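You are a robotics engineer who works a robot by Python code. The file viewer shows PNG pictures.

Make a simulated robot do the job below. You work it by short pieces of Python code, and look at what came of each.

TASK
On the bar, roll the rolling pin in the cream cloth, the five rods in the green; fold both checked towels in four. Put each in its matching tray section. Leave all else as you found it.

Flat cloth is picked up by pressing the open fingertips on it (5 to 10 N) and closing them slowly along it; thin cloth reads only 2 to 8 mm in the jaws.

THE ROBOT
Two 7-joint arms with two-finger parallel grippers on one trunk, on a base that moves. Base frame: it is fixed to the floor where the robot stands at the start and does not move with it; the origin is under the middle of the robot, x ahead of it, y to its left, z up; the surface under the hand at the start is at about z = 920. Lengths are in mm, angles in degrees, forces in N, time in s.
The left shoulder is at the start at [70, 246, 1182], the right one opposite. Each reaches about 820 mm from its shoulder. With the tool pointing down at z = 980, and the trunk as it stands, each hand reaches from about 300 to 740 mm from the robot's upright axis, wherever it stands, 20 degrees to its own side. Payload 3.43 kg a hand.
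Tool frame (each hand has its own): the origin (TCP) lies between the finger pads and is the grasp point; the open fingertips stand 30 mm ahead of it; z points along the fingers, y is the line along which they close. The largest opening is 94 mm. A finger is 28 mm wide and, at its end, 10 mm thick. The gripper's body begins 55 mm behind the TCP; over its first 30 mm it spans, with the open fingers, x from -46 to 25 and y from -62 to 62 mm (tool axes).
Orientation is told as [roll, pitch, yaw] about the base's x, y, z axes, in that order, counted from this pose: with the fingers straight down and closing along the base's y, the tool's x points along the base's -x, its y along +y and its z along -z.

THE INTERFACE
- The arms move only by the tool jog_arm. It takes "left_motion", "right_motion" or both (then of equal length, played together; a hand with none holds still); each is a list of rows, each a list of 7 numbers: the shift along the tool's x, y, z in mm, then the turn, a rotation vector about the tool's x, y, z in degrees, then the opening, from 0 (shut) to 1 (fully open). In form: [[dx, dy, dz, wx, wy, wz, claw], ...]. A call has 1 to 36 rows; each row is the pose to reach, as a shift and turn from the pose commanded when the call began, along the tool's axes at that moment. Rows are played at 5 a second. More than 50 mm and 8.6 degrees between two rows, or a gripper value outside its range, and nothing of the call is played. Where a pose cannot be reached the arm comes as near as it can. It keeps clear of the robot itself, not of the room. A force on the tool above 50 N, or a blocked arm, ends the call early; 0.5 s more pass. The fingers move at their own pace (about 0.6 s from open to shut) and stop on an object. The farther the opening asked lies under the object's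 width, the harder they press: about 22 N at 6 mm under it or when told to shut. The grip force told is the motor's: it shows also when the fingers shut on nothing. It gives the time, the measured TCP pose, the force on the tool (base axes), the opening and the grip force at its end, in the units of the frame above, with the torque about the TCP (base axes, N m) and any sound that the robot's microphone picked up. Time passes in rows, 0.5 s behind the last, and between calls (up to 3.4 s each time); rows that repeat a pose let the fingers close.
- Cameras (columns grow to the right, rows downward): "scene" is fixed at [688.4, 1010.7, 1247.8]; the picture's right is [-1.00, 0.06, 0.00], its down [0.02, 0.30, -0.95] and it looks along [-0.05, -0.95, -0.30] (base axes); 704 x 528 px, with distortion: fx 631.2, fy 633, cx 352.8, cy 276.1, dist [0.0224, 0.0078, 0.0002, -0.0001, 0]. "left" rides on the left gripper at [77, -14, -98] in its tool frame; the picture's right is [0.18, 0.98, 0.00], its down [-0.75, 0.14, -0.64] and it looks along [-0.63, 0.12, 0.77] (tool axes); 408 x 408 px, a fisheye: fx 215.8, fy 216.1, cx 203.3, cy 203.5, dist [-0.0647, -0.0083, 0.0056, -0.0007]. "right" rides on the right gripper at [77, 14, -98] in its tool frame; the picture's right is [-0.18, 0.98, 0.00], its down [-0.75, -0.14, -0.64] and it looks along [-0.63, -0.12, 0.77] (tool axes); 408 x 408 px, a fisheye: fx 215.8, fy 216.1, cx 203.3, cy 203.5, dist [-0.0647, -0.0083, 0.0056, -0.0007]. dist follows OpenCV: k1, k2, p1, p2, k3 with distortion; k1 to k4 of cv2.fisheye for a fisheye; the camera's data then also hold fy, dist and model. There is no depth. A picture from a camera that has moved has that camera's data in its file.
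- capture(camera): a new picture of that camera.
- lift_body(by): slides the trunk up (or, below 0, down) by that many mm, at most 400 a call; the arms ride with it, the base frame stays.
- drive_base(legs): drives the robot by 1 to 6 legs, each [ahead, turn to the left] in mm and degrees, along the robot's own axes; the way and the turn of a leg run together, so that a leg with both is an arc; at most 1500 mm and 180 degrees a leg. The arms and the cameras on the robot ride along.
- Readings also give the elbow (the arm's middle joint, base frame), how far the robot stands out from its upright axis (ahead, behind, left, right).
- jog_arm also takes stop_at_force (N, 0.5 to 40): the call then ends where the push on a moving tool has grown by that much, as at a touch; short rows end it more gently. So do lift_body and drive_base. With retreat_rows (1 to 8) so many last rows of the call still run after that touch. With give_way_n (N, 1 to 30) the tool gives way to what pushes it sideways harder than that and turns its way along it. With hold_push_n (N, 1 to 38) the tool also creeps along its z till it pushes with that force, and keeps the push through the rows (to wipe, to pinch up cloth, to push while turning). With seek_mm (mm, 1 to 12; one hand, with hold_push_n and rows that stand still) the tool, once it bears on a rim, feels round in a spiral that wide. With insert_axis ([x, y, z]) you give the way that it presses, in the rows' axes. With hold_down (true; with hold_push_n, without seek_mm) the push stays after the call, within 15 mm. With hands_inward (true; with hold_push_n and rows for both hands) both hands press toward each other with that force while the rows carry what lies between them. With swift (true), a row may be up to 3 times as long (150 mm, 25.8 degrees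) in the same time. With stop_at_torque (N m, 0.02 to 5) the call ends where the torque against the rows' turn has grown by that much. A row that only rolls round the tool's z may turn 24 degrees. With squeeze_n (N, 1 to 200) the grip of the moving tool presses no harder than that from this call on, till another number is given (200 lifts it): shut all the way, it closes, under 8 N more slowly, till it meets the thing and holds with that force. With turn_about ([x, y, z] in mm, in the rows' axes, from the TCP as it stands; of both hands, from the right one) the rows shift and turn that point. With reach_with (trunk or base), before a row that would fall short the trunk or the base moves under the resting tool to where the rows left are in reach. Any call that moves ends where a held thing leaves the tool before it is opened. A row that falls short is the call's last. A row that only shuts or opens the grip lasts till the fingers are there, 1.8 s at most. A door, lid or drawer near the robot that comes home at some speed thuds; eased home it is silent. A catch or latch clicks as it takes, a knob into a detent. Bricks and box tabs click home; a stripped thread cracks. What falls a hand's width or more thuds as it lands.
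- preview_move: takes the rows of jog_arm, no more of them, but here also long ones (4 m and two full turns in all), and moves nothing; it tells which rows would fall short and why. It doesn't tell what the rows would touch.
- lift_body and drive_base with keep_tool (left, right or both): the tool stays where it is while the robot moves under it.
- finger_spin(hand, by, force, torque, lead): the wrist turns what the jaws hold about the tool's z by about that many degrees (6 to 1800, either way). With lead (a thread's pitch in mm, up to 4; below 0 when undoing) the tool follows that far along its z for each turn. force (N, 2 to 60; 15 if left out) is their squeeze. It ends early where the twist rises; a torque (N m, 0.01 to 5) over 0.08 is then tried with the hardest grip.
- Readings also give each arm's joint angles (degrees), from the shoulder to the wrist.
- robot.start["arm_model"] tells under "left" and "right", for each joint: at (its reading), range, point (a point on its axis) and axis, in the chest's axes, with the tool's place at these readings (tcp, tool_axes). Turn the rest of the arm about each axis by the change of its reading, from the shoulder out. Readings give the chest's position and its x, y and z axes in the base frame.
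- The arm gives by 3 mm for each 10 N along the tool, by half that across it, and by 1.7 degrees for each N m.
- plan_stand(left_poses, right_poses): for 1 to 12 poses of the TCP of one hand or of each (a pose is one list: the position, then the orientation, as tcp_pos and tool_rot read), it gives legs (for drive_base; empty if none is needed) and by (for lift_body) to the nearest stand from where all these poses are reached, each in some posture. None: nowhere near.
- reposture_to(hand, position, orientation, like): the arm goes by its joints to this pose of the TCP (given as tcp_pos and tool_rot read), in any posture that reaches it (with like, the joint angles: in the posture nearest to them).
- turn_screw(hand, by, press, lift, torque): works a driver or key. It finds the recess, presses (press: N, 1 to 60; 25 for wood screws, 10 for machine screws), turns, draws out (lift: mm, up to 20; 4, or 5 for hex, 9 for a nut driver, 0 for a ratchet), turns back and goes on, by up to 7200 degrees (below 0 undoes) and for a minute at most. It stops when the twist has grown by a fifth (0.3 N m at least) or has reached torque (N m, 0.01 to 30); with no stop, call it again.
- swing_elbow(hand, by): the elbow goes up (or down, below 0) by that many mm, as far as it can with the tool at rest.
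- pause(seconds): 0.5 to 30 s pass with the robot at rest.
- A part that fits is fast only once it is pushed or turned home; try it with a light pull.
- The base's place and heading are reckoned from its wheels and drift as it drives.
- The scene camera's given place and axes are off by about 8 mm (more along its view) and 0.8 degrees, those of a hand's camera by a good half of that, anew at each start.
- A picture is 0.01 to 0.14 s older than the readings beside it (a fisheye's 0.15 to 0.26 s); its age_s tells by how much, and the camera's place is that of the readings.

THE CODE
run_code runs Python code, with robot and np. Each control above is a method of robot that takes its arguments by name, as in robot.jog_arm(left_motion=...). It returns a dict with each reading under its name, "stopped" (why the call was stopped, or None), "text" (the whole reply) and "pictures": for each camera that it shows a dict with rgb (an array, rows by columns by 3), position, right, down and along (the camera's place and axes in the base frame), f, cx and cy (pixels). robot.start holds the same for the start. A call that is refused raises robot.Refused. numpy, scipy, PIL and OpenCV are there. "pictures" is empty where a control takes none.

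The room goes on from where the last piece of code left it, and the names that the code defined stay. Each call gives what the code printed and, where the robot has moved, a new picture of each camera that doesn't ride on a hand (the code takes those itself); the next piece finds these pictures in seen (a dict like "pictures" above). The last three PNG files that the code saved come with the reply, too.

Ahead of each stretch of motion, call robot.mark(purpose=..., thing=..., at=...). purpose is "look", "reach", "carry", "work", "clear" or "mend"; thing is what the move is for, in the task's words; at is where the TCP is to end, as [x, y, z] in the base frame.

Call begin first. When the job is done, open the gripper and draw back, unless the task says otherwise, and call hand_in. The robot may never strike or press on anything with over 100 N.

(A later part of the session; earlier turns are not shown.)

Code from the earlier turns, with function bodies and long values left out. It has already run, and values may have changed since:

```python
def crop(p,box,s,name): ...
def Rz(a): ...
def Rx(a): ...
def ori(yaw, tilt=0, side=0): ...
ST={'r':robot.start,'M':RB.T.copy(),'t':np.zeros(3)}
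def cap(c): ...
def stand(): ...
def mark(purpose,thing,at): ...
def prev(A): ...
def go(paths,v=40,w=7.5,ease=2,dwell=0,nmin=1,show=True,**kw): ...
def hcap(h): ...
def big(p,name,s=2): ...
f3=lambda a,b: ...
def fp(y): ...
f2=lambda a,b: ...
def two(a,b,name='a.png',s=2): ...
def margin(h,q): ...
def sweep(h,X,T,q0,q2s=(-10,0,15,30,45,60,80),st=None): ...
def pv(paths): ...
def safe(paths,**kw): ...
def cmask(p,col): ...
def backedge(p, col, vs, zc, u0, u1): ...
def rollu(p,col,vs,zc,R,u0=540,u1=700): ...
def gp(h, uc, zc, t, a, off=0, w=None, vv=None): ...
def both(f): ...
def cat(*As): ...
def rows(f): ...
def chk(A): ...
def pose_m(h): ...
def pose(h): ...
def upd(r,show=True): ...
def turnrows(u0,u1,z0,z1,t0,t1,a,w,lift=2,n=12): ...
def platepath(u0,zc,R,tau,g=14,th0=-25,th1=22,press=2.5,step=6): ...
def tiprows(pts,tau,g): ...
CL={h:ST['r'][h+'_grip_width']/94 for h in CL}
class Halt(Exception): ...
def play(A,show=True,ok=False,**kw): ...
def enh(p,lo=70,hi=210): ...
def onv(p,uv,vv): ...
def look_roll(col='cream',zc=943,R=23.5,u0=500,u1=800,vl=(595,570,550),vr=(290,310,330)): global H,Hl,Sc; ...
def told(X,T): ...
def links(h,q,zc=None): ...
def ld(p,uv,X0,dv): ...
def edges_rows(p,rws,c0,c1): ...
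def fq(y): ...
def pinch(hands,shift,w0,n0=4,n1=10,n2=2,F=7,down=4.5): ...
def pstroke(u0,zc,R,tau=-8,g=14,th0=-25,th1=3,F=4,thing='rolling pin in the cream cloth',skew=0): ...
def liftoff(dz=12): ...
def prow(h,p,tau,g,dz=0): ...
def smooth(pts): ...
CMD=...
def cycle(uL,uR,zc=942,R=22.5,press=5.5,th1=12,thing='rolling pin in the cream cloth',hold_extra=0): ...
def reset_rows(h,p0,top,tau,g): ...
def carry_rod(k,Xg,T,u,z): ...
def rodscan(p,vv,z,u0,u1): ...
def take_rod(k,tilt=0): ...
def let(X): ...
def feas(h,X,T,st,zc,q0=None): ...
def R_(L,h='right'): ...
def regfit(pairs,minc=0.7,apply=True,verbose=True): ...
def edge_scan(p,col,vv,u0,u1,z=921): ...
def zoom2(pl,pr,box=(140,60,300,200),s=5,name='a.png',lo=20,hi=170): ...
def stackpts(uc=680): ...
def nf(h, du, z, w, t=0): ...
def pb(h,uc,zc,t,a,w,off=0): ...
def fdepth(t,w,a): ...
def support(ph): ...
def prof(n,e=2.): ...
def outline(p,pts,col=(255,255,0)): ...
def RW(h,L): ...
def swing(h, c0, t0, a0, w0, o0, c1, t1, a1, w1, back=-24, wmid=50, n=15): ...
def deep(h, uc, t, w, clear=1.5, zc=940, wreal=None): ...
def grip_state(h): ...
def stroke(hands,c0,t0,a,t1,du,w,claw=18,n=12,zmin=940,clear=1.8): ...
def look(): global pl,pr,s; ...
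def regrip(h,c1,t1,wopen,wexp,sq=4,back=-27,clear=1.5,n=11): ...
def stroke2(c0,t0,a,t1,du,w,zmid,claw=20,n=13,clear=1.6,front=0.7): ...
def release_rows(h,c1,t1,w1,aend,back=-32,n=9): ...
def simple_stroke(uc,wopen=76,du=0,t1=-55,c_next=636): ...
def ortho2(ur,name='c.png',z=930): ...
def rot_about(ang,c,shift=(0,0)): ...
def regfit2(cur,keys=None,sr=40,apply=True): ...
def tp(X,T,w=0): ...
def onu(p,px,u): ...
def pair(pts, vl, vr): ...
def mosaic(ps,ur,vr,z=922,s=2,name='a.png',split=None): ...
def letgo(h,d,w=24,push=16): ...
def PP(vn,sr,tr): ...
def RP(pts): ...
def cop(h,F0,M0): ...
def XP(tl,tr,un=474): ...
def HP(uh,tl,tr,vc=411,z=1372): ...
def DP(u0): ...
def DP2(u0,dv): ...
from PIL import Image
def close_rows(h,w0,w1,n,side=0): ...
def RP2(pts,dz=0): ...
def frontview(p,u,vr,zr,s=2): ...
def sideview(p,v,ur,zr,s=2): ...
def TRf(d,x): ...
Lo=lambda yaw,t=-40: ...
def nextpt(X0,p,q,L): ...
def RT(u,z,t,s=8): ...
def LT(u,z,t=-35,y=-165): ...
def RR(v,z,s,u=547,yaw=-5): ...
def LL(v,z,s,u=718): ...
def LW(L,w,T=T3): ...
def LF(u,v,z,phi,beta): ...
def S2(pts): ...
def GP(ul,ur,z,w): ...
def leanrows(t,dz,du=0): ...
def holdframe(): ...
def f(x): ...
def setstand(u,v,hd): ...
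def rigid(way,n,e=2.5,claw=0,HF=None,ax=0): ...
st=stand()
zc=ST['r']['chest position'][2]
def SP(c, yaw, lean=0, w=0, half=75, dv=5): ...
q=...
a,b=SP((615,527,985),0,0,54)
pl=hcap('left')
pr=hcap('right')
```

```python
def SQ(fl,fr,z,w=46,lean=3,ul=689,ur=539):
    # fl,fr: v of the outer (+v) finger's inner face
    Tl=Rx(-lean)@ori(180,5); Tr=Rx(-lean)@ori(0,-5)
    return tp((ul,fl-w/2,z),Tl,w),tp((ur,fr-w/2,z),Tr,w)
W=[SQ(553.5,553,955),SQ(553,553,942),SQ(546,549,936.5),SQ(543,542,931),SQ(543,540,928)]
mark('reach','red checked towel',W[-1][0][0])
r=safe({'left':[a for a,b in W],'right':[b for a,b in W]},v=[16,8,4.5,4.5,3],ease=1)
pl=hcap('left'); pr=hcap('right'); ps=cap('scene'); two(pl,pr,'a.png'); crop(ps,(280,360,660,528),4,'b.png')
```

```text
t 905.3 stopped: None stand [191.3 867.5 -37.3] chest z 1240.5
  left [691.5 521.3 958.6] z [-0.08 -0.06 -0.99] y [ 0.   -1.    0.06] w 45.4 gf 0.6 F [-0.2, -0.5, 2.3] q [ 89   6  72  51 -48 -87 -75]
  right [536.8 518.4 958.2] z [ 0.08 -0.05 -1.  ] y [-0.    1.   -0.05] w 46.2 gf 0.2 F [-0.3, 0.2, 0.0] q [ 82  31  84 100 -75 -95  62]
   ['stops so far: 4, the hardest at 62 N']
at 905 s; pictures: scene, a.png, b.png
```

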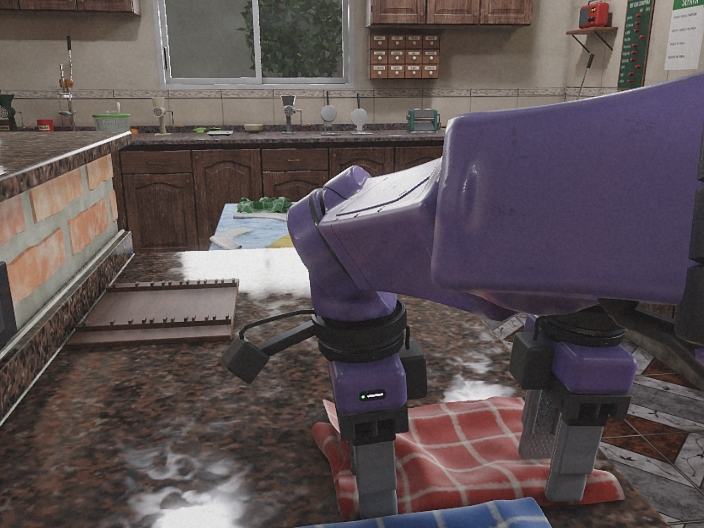

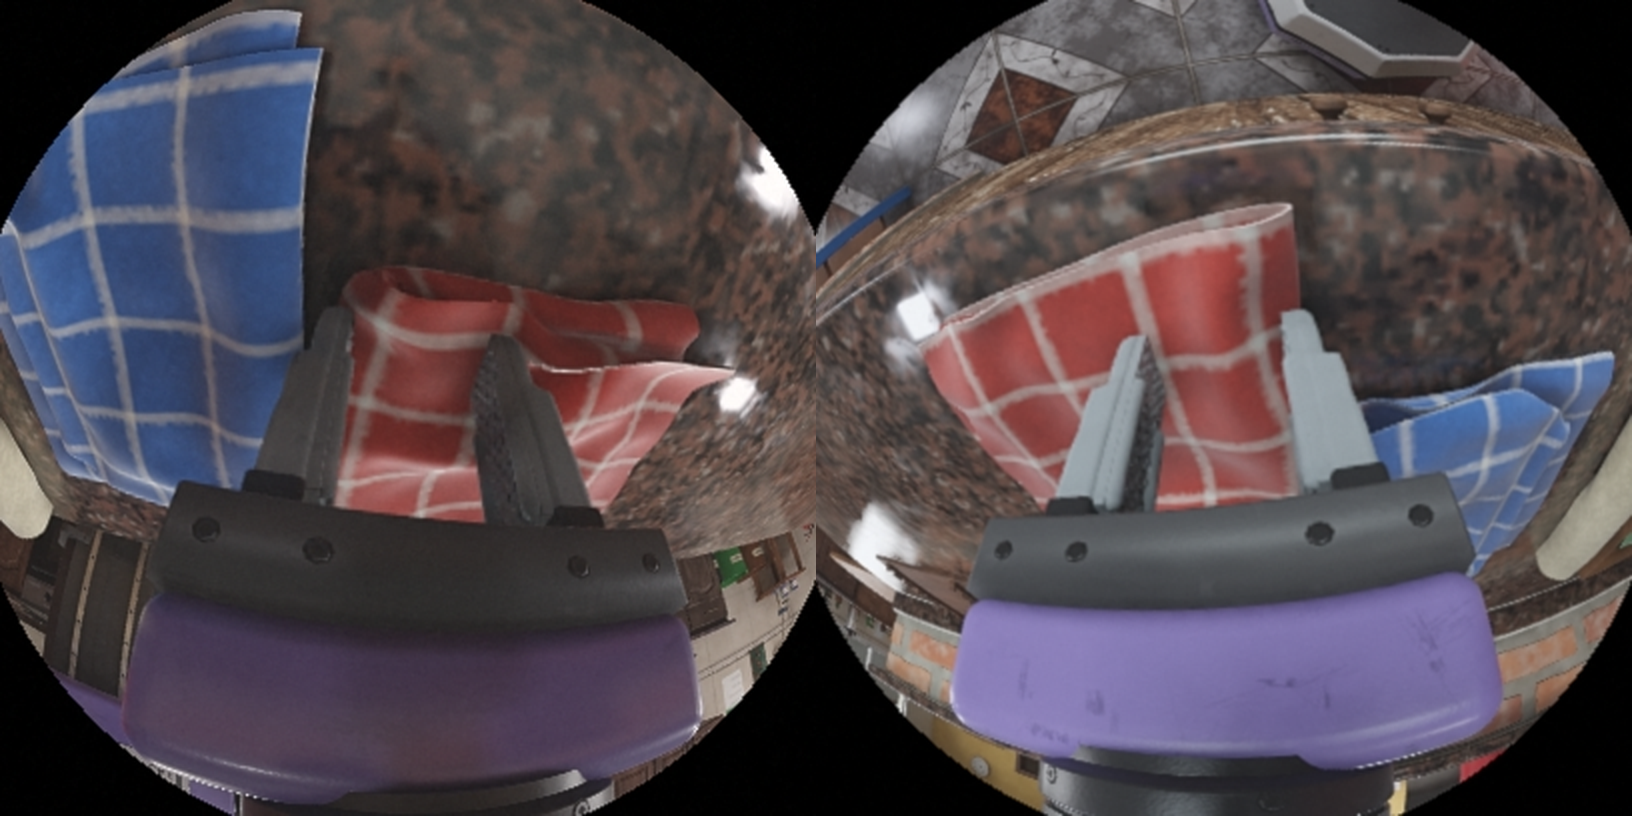

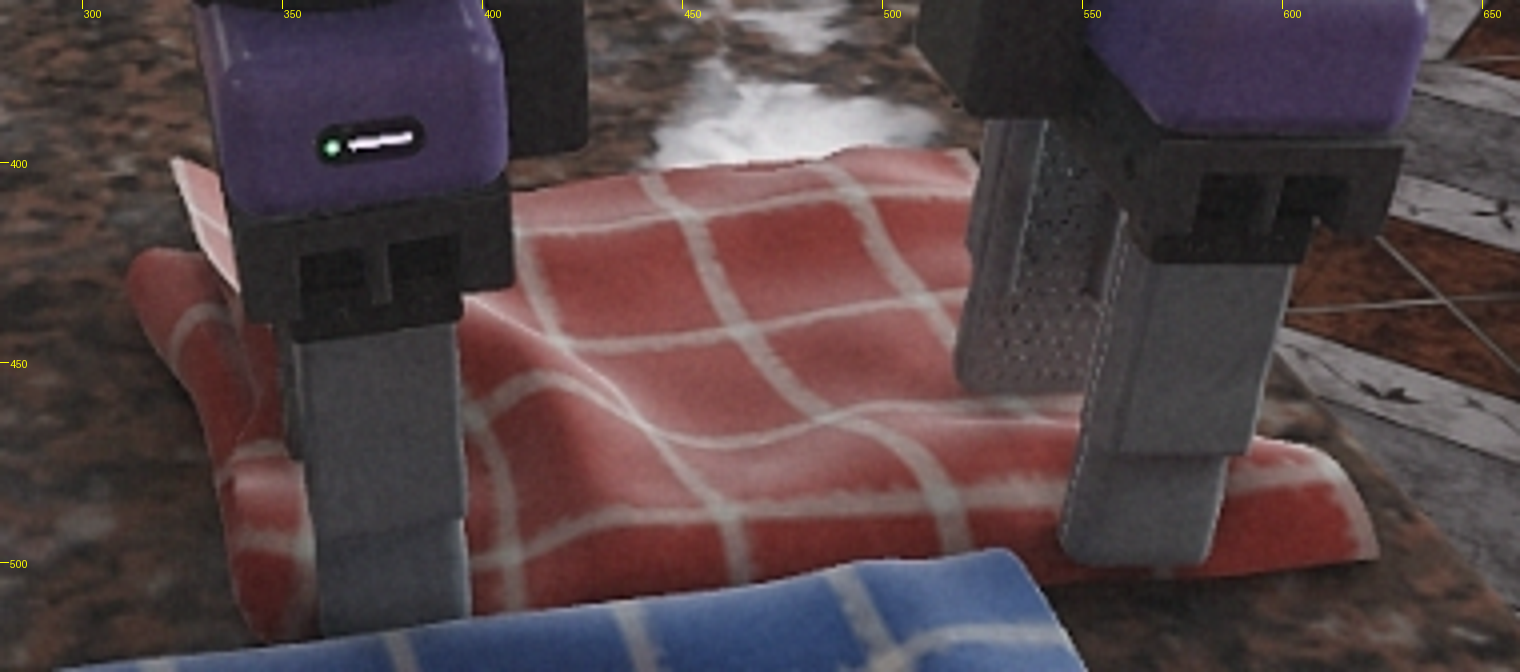

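```python
CMD['left']=CMD['right']=None
def spinch(pre,sh,w0,n0=4,n1=9,F=5,down=3):
    A={}
    for h in pre:
        X,T=pose(h); p_=np.array(pre[h],float); s_=np.array(sh[h],float)
        rw=[(X+T[:,2]*down*min(1,k/2)+p_*k/n0,T,w0/94) for k in range(1,n0+1)]
        X1=rw[-1][0]
        rw+=[(X1+s_*min(k,n1-1)/n1,T,w0/94*max(0,1-k/n1)) for k in range(1,n1+1)]
        A[h]=rw+[rw[-1]]*2
    return play(A,hold_push_n=F)
mark('reach','red checked towel',(699,500,955))
r=spinch({'left':(9,0,0),'right':(0,0,0)},{'left':(-1,-22,0),'right':(1,-22,0)},46)
pl=hcap('left'); pr=hcap('right'); ps=cap('scene'); two(pl,pr,'a.png'); crop(ps,(280,360,660,528),4,'b.png')
```

```text
t 913.4 stopped: None stand [191.3 867.5 -37.3] chest z 1240.5
  left [697.3 502.1 953.8] z [-0.09 -0.06 -0.99] y [ 0.   -1.    0.06] w 2.8 gf 21.9 F [-2.8, -0.3, 5.5] q [ 86  -1  73  38 -46 -89 -80]
  right [538.7 499.6 954.9] z [ 0.09 -0.05 -1.  ] y [-0.    1.   -0.05] w 4.6 gf 5.5 F [1.8, 1.5, 5.1] q [ 82  32  84  98 -75 -93  58]
   ['stops so far: 4, the hardest at 62 N']
at 913 s; pictures: scene, a.png, b.png
```

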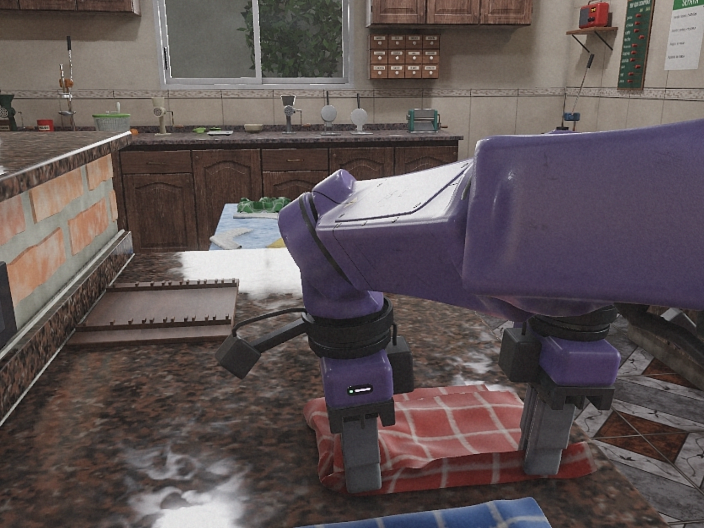

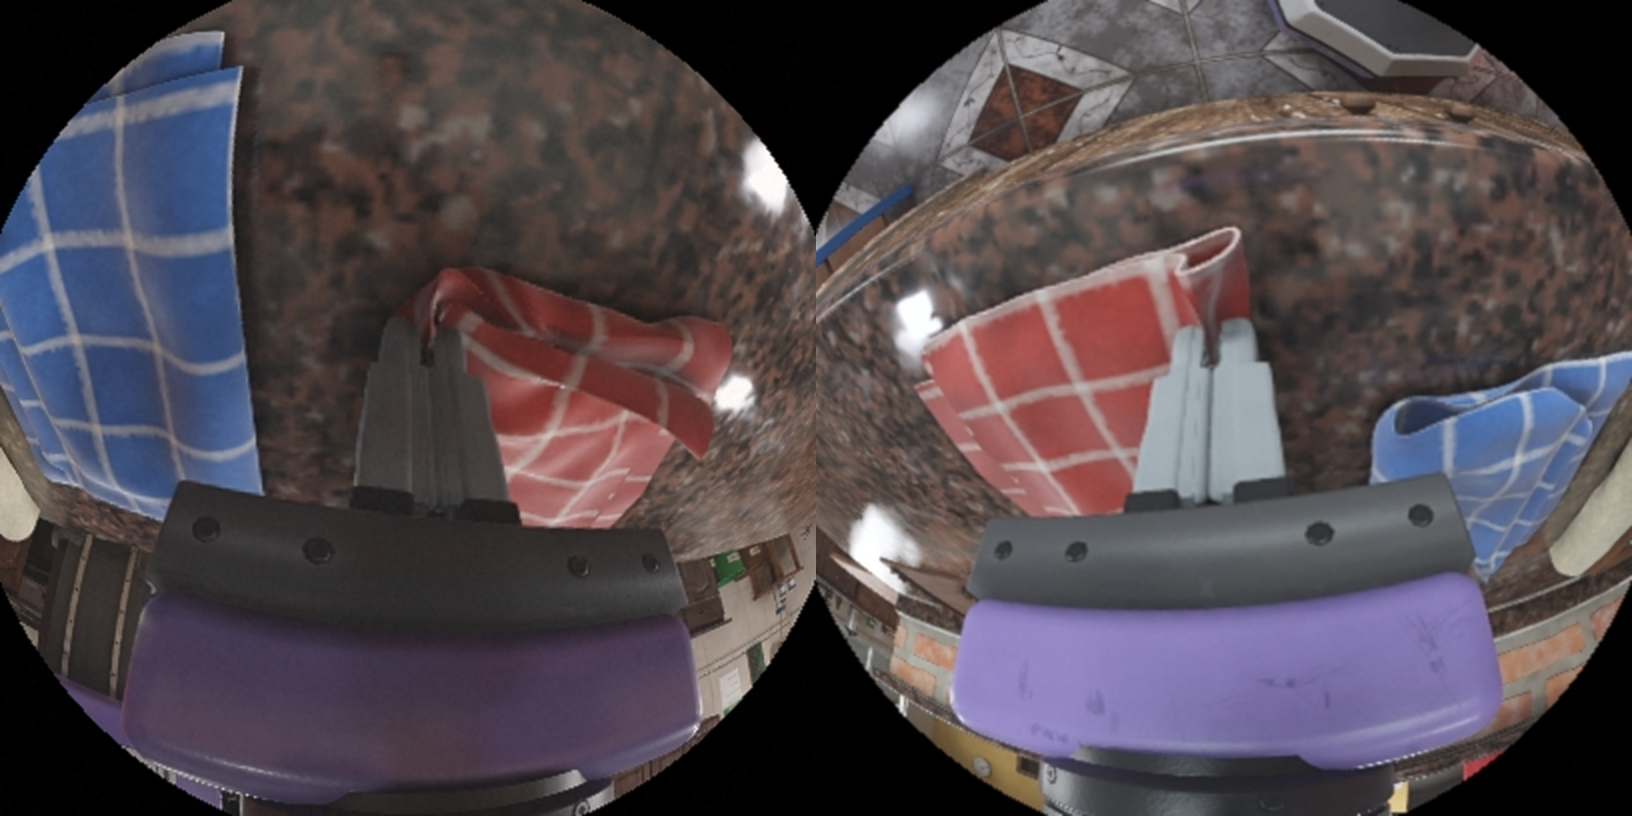

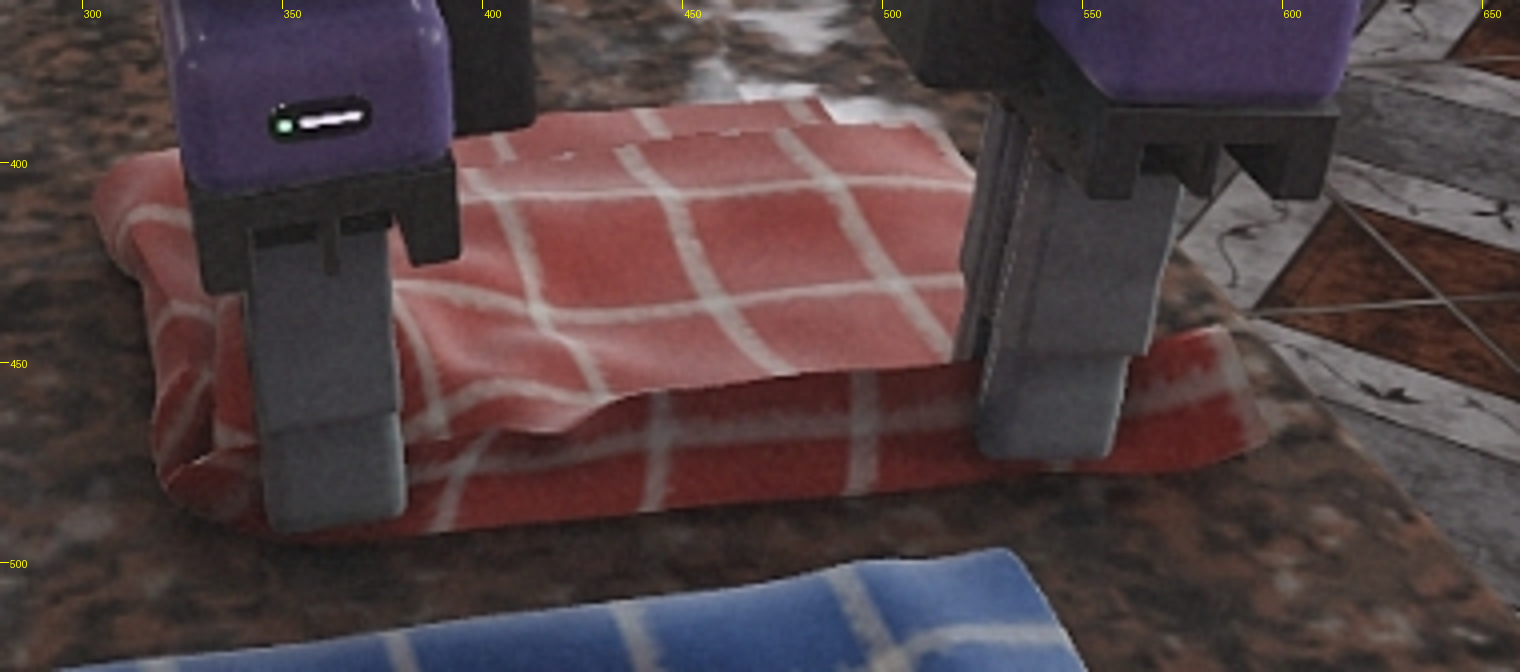

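```python
mosaic([pl,pr,ps],(470,770),(320,580),z=925,s=2.2,name='a.png')
W=Image.new('RGB',(1640,1000))
W.paste(crop(pl,(180,110,384,270),4,'b.png'),(0,0)); W.paste(crop(pr,(40,100,244,260),4,'b.png'),(820,0)); W.crop((0,0,1640,640)).save('b.png')
```

```text
at 913 s; pictures: a.png, b.png
```

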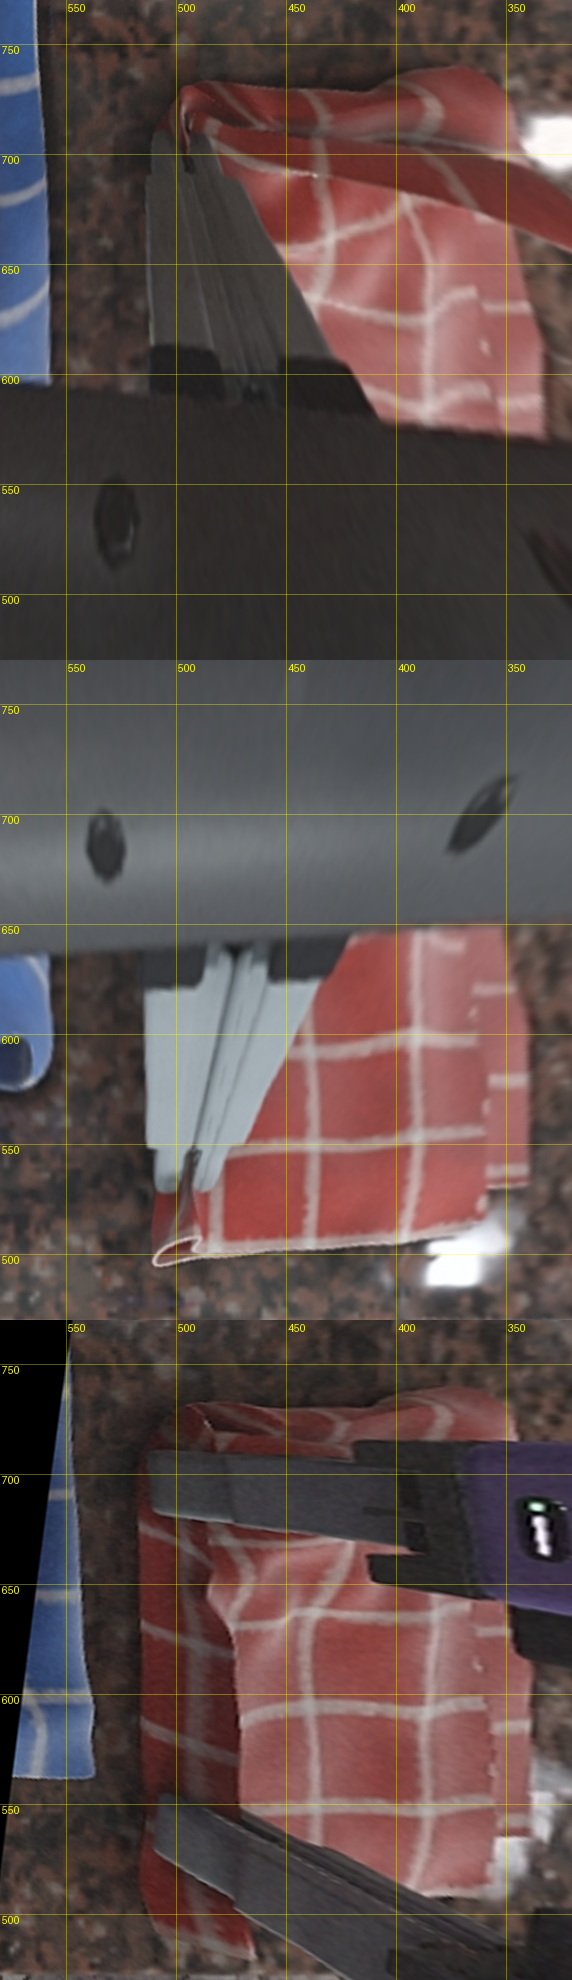

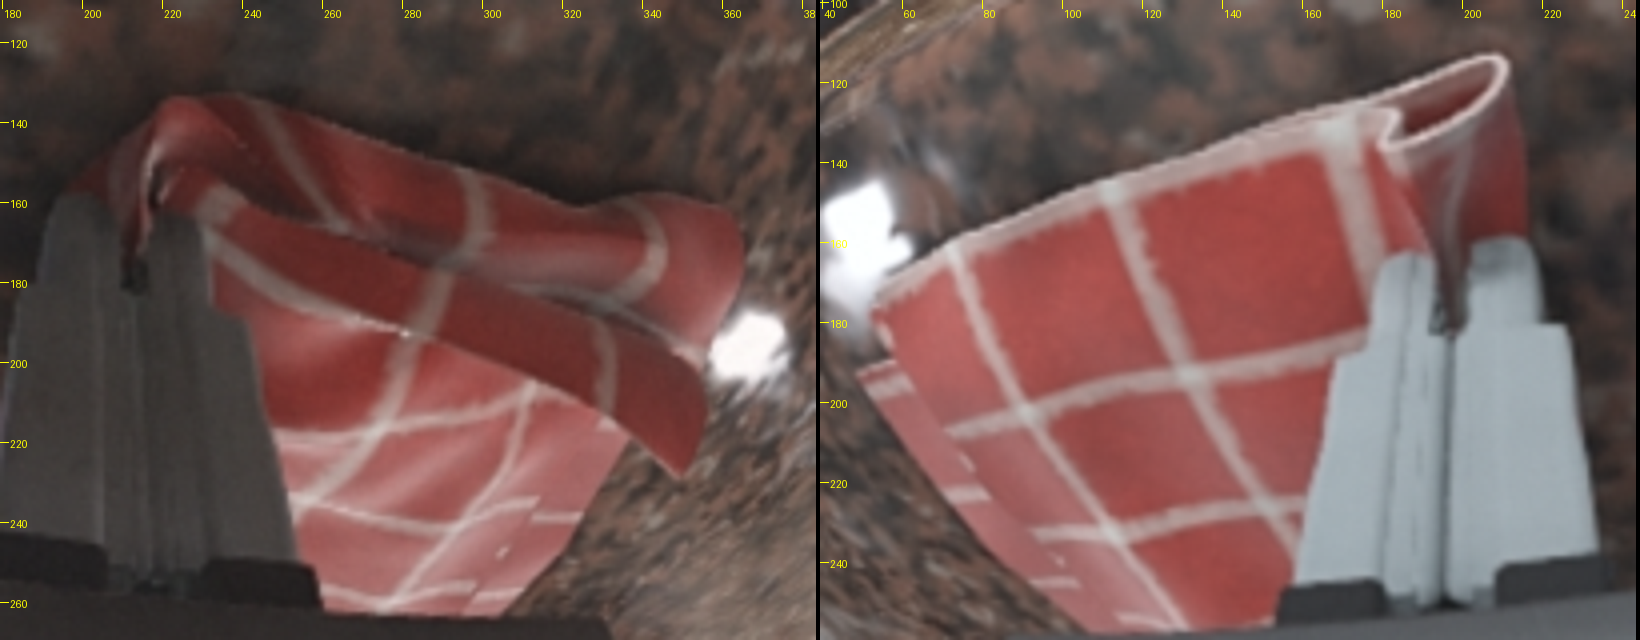

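```python
CMD['left']=CMD['right']=None; CL['left']=CL['right']=0.03
P={}
for h,du in(('left',-16),('right',2)):
    X,T=pose(h)
    P[h]=[(X+[0,9,2.5],T,22),(X+[0,16,12],T,38),(X+[du,8,42],Rx(3)@T,56)]
mark('mend','red checked towel',P['left'][-1][0])
r=safe(P,v=[5,9,18],ease=1)
pl=hcap('left'); pr=hcap('right'); ps=cap('scene'); two(pl,pr,'a.png'); crop(ps,(280,360,660,528),4,'b.png'); mosaic([pl,pr],(470,770),(320,580),z=930,s=2.6,name='c.png')
```

```text
t 915.3 stopped: None stand [191.3 867.6 -37.3] chest z 1239.7
  left [683.  509.7 993.6] z [-0.09 -0.01 -1.  ] y [ 0.   -1.    0.01] w 55.6 gf 0.0 F [-0.6, -0.7, 0.4] q [ 92   2  72  46 -42 -95 -72]
  right [540.3 507.2 994. ] z [ 0.08 -0.   -1.  ] y [-0.  1. -0.] w 56.0 gf 0.0 F [-0.4, 0.1, -0.8] q [ 86  33  86 100 -68 -96  59]
   ['stops so far: 4, the hardest at 62 N']
at 915 s; pictures: scene, a.png, b.png, c.png
```

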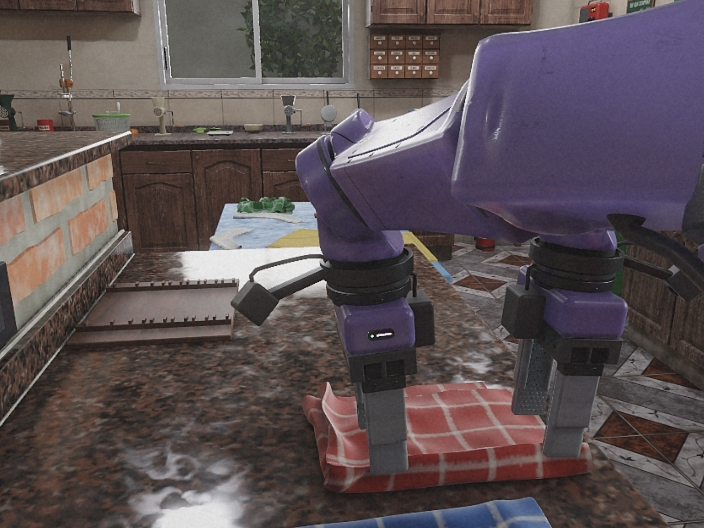

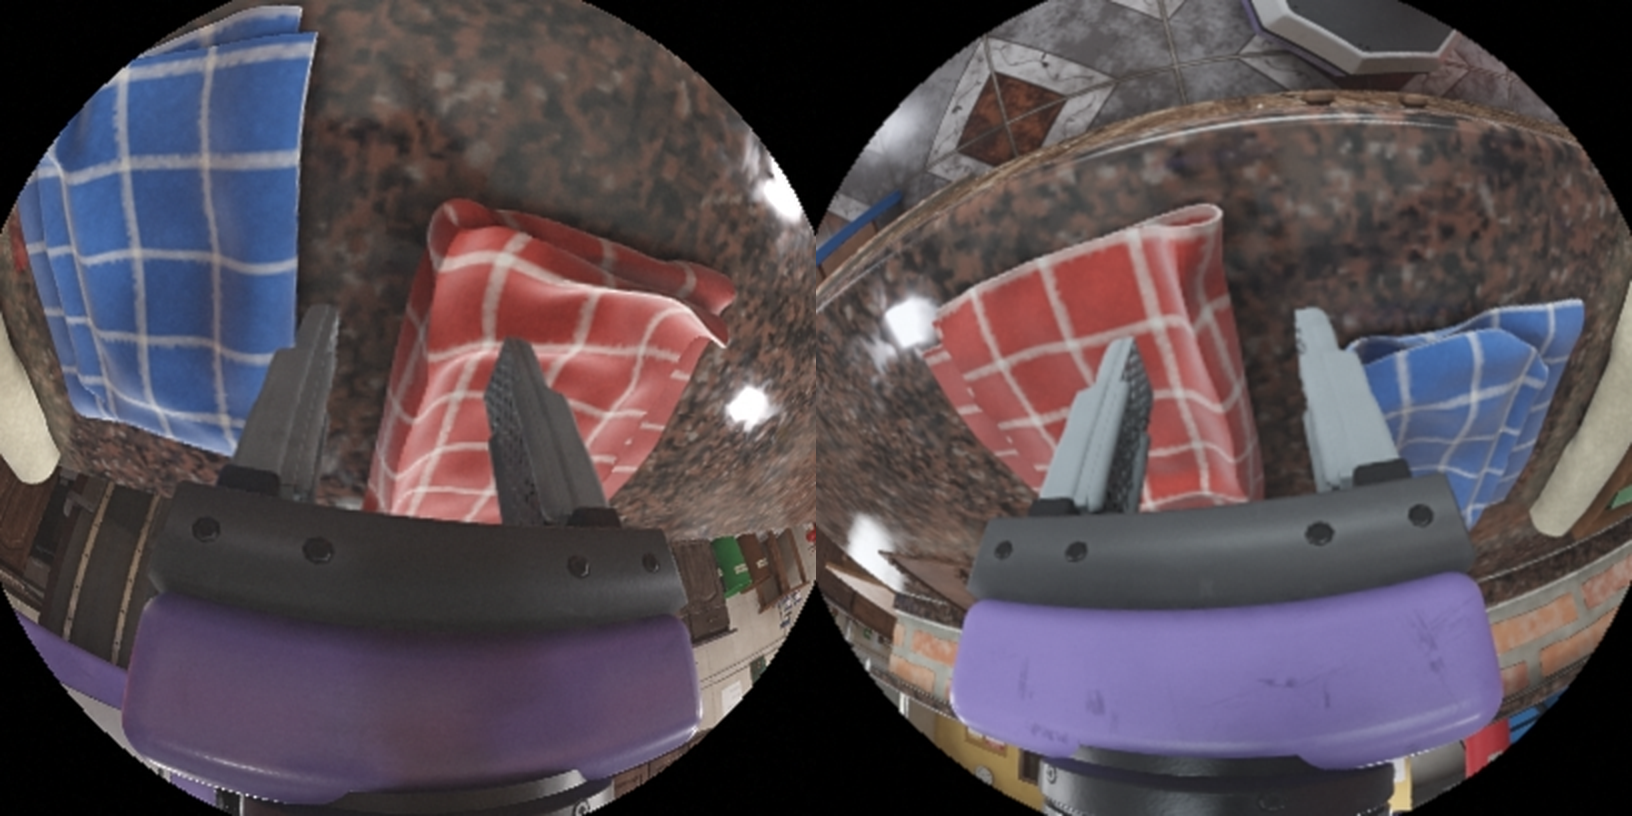

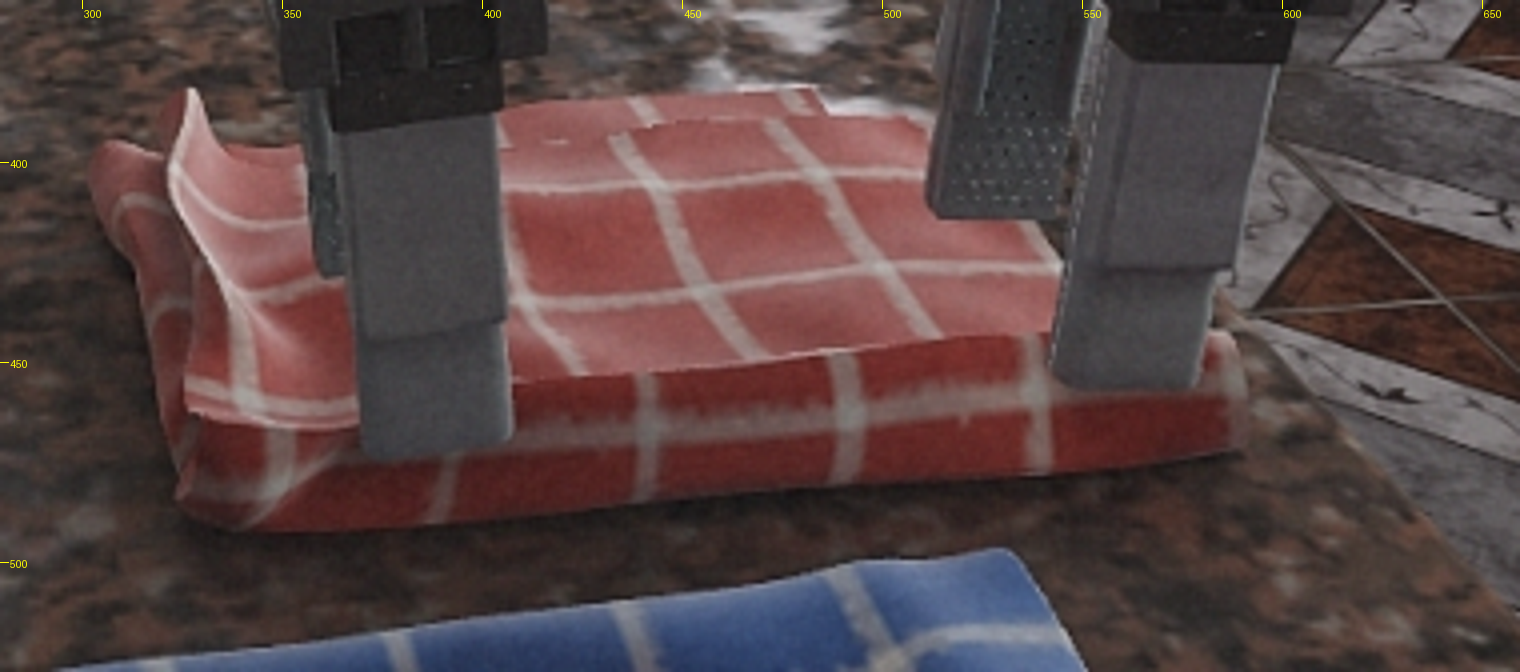

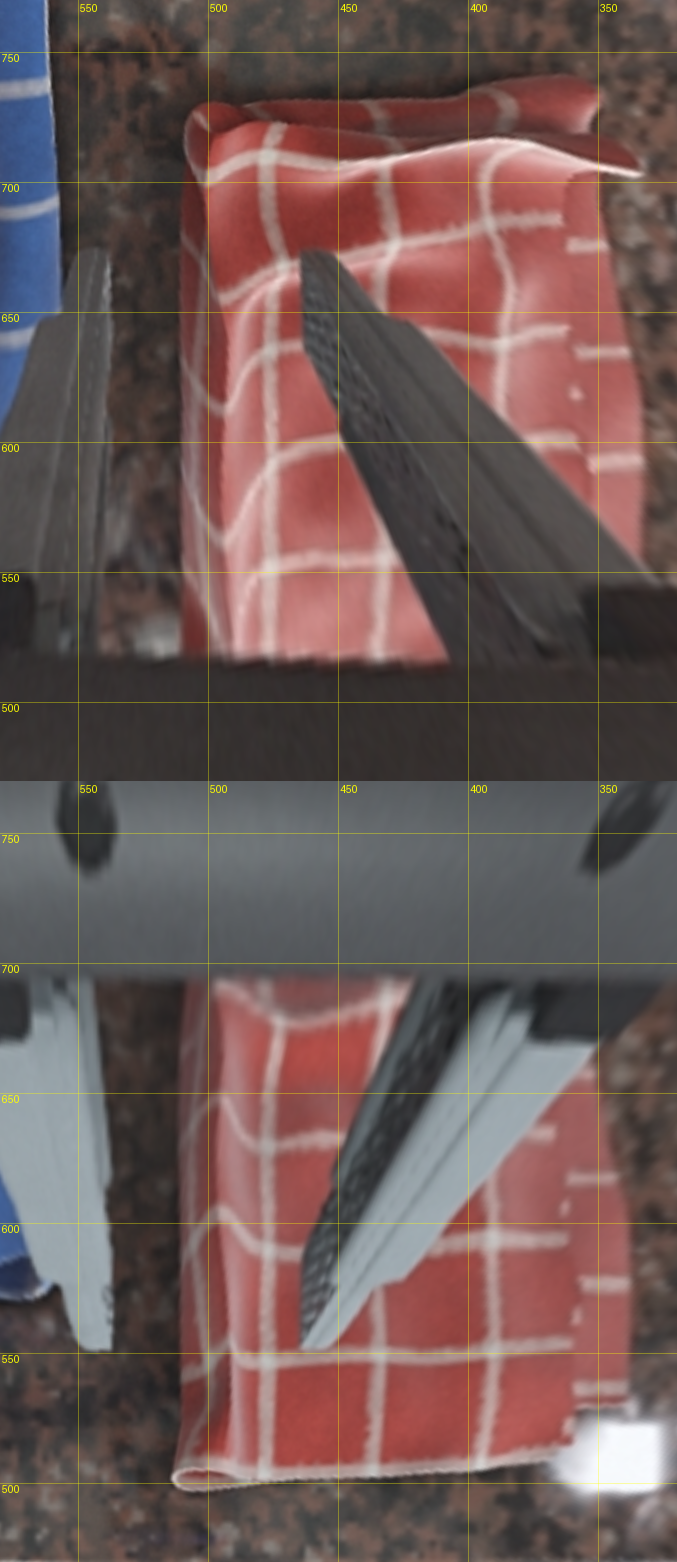

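```python
def SQ(fl,fr,z,w=48,lean=2.2,ul=692,ur=543,dv=2.5):
    Tl=Rx(-lean)@ori(180,dv); Tr=Rx(-lean)@ori(0,-dv)
    return tp((ul,fl-w/2,z),Tl,w),tp((ur,fr-w/2,z),Tr,w)
CMD['left']=CMD['right']=None
W=[SQ(520,521,948,ul=682),SQ(518,519,934,ul=686),SQ(518,519,927)]
mark('mend','red checked towel',W[-1][0][0])
r=safe({'left':[a for a,b in W],'right':[b for a,b in W]},v=[12,8,5],ease=1)
pl=hcap('left'); pr=hcap('right'); ps=cap('scene'); two(pl,pr,'a.png'); crop(ps,(280,360,660,528),4,'b.png')
```

```text
t 917.7 stopped: None stand [191.3 867.5 -37.3] chest z 1239.3
  left [693.6 495.  956.7] z [-0.04 -0.03 -1.  ] y [ 0.   -1.    0.03] w 49.6 gf 0.1 F [-0.2, -1.0, 0.6] q [ 88  -4  70  36 -46 -90 -78]
  right [541.9 496.2 957.1] z [ 0.05 -0.03 -1.  ] y [-0.    1.   -0.03] w 47.2 gf 0.1 F [-0.6, 0.2, 0.1] q [ 83  31  84  96 -72 -95  57]
   ['stops so far: 4, the hardest at 62 N']
at 918 s; pictures: scene, a.png, b.png
```

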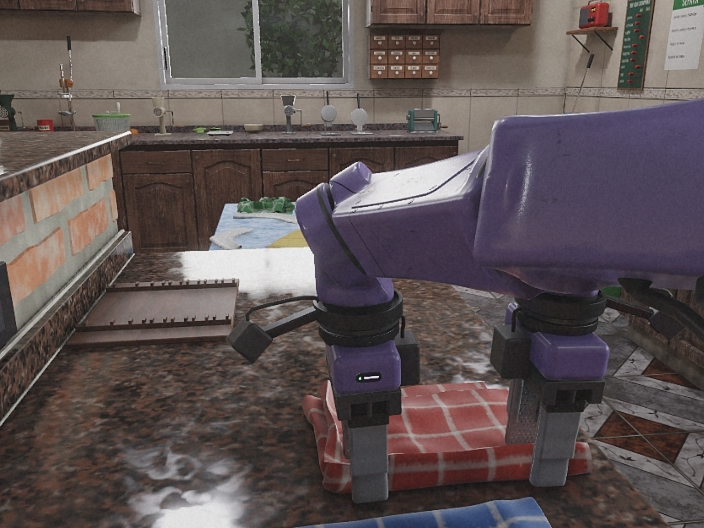

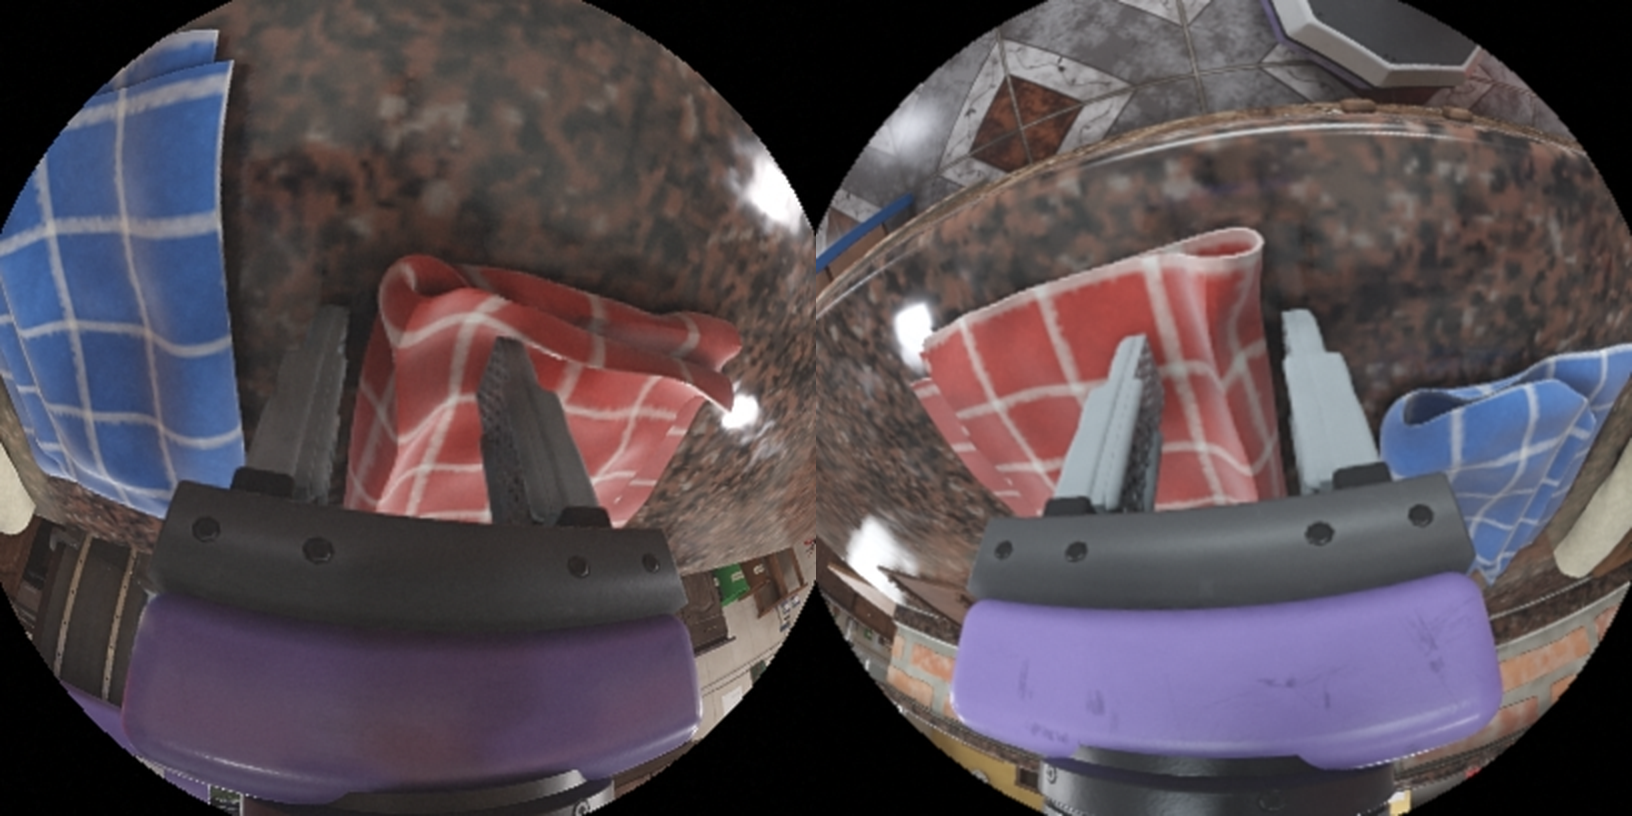

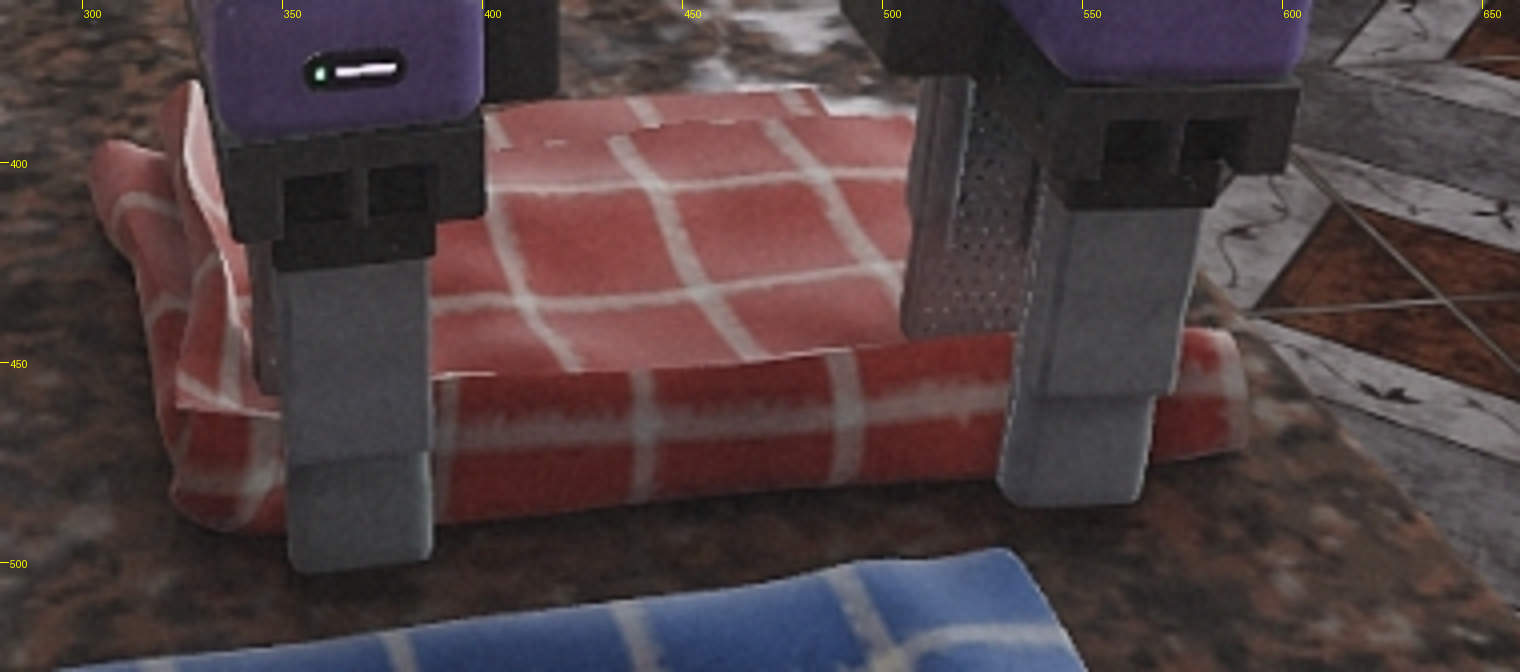

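```python
def gather(hs,vin,w0,w1,n0=3,n1=5,F=6,down=3.5,sgn=1,dlean=0,hold=0):
    # close from w0 to w1 with the inner finger still; sgn: side of the outer finger (+1: +v)
    A={}
    for h in hs:
        X,T=pose(h); rw=[(X+T[:,2]*down*min(1,k/2),T,w0/94) for k in range(1,n0+1)]
        piv=X+T[:,2]*(30+down)-sgn*np.array([0,w0/2,0])
        for k in range(1,n1+1):
            w=w0+(w1-w0)*k/n1; R=Rx(-sgn*dlean*k/n1); Tk=R@T
            rw.append((piv+R@np.array([0,sgn*max(w,vin)/2,0])-30*Tk[:,2],Tk,w/94))
        A[h]=rw+[rw[-1]]*hold
    return play(A,hold_push_n=F)
CMD['left']=CMD['right']=None
mark('reach','red checked towel',(693,485,954))
r=gather(['left','right'],8,48,28,dlean=1)
pl=hcap('left'); pr=hcap('right'); ps=cap('scene'); two(pl,pr,'a.png'); crop(ps,(280,360,660,528),4,'b.png')
```

```text
t 919.8 stopped: None stand [191.2 867.6 -37.3] chest z 1239.3
  left [693.  486.6 952.6] z [-0.04 -0.05 -1.  ] y [ 0.   -1.    0.05] w 27.8 gf 2.3 F [-0.6, 1.2, 6.7] q [ 86  -7  70  30 -46 -89 -81]
  right [542.  488.7 953.3] z [ 0.05 -0.05 -1.  ] y [-0.    1.   -0.05] w 26.8 gf 1.7 F [0.3, 1.8, 5.7] q [ 83  31  83  95 -72 -95  56]
   ['stops so far: 4, the hardest at 62 N']
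at 920 s; pictures: scene, a.png, b.png
```

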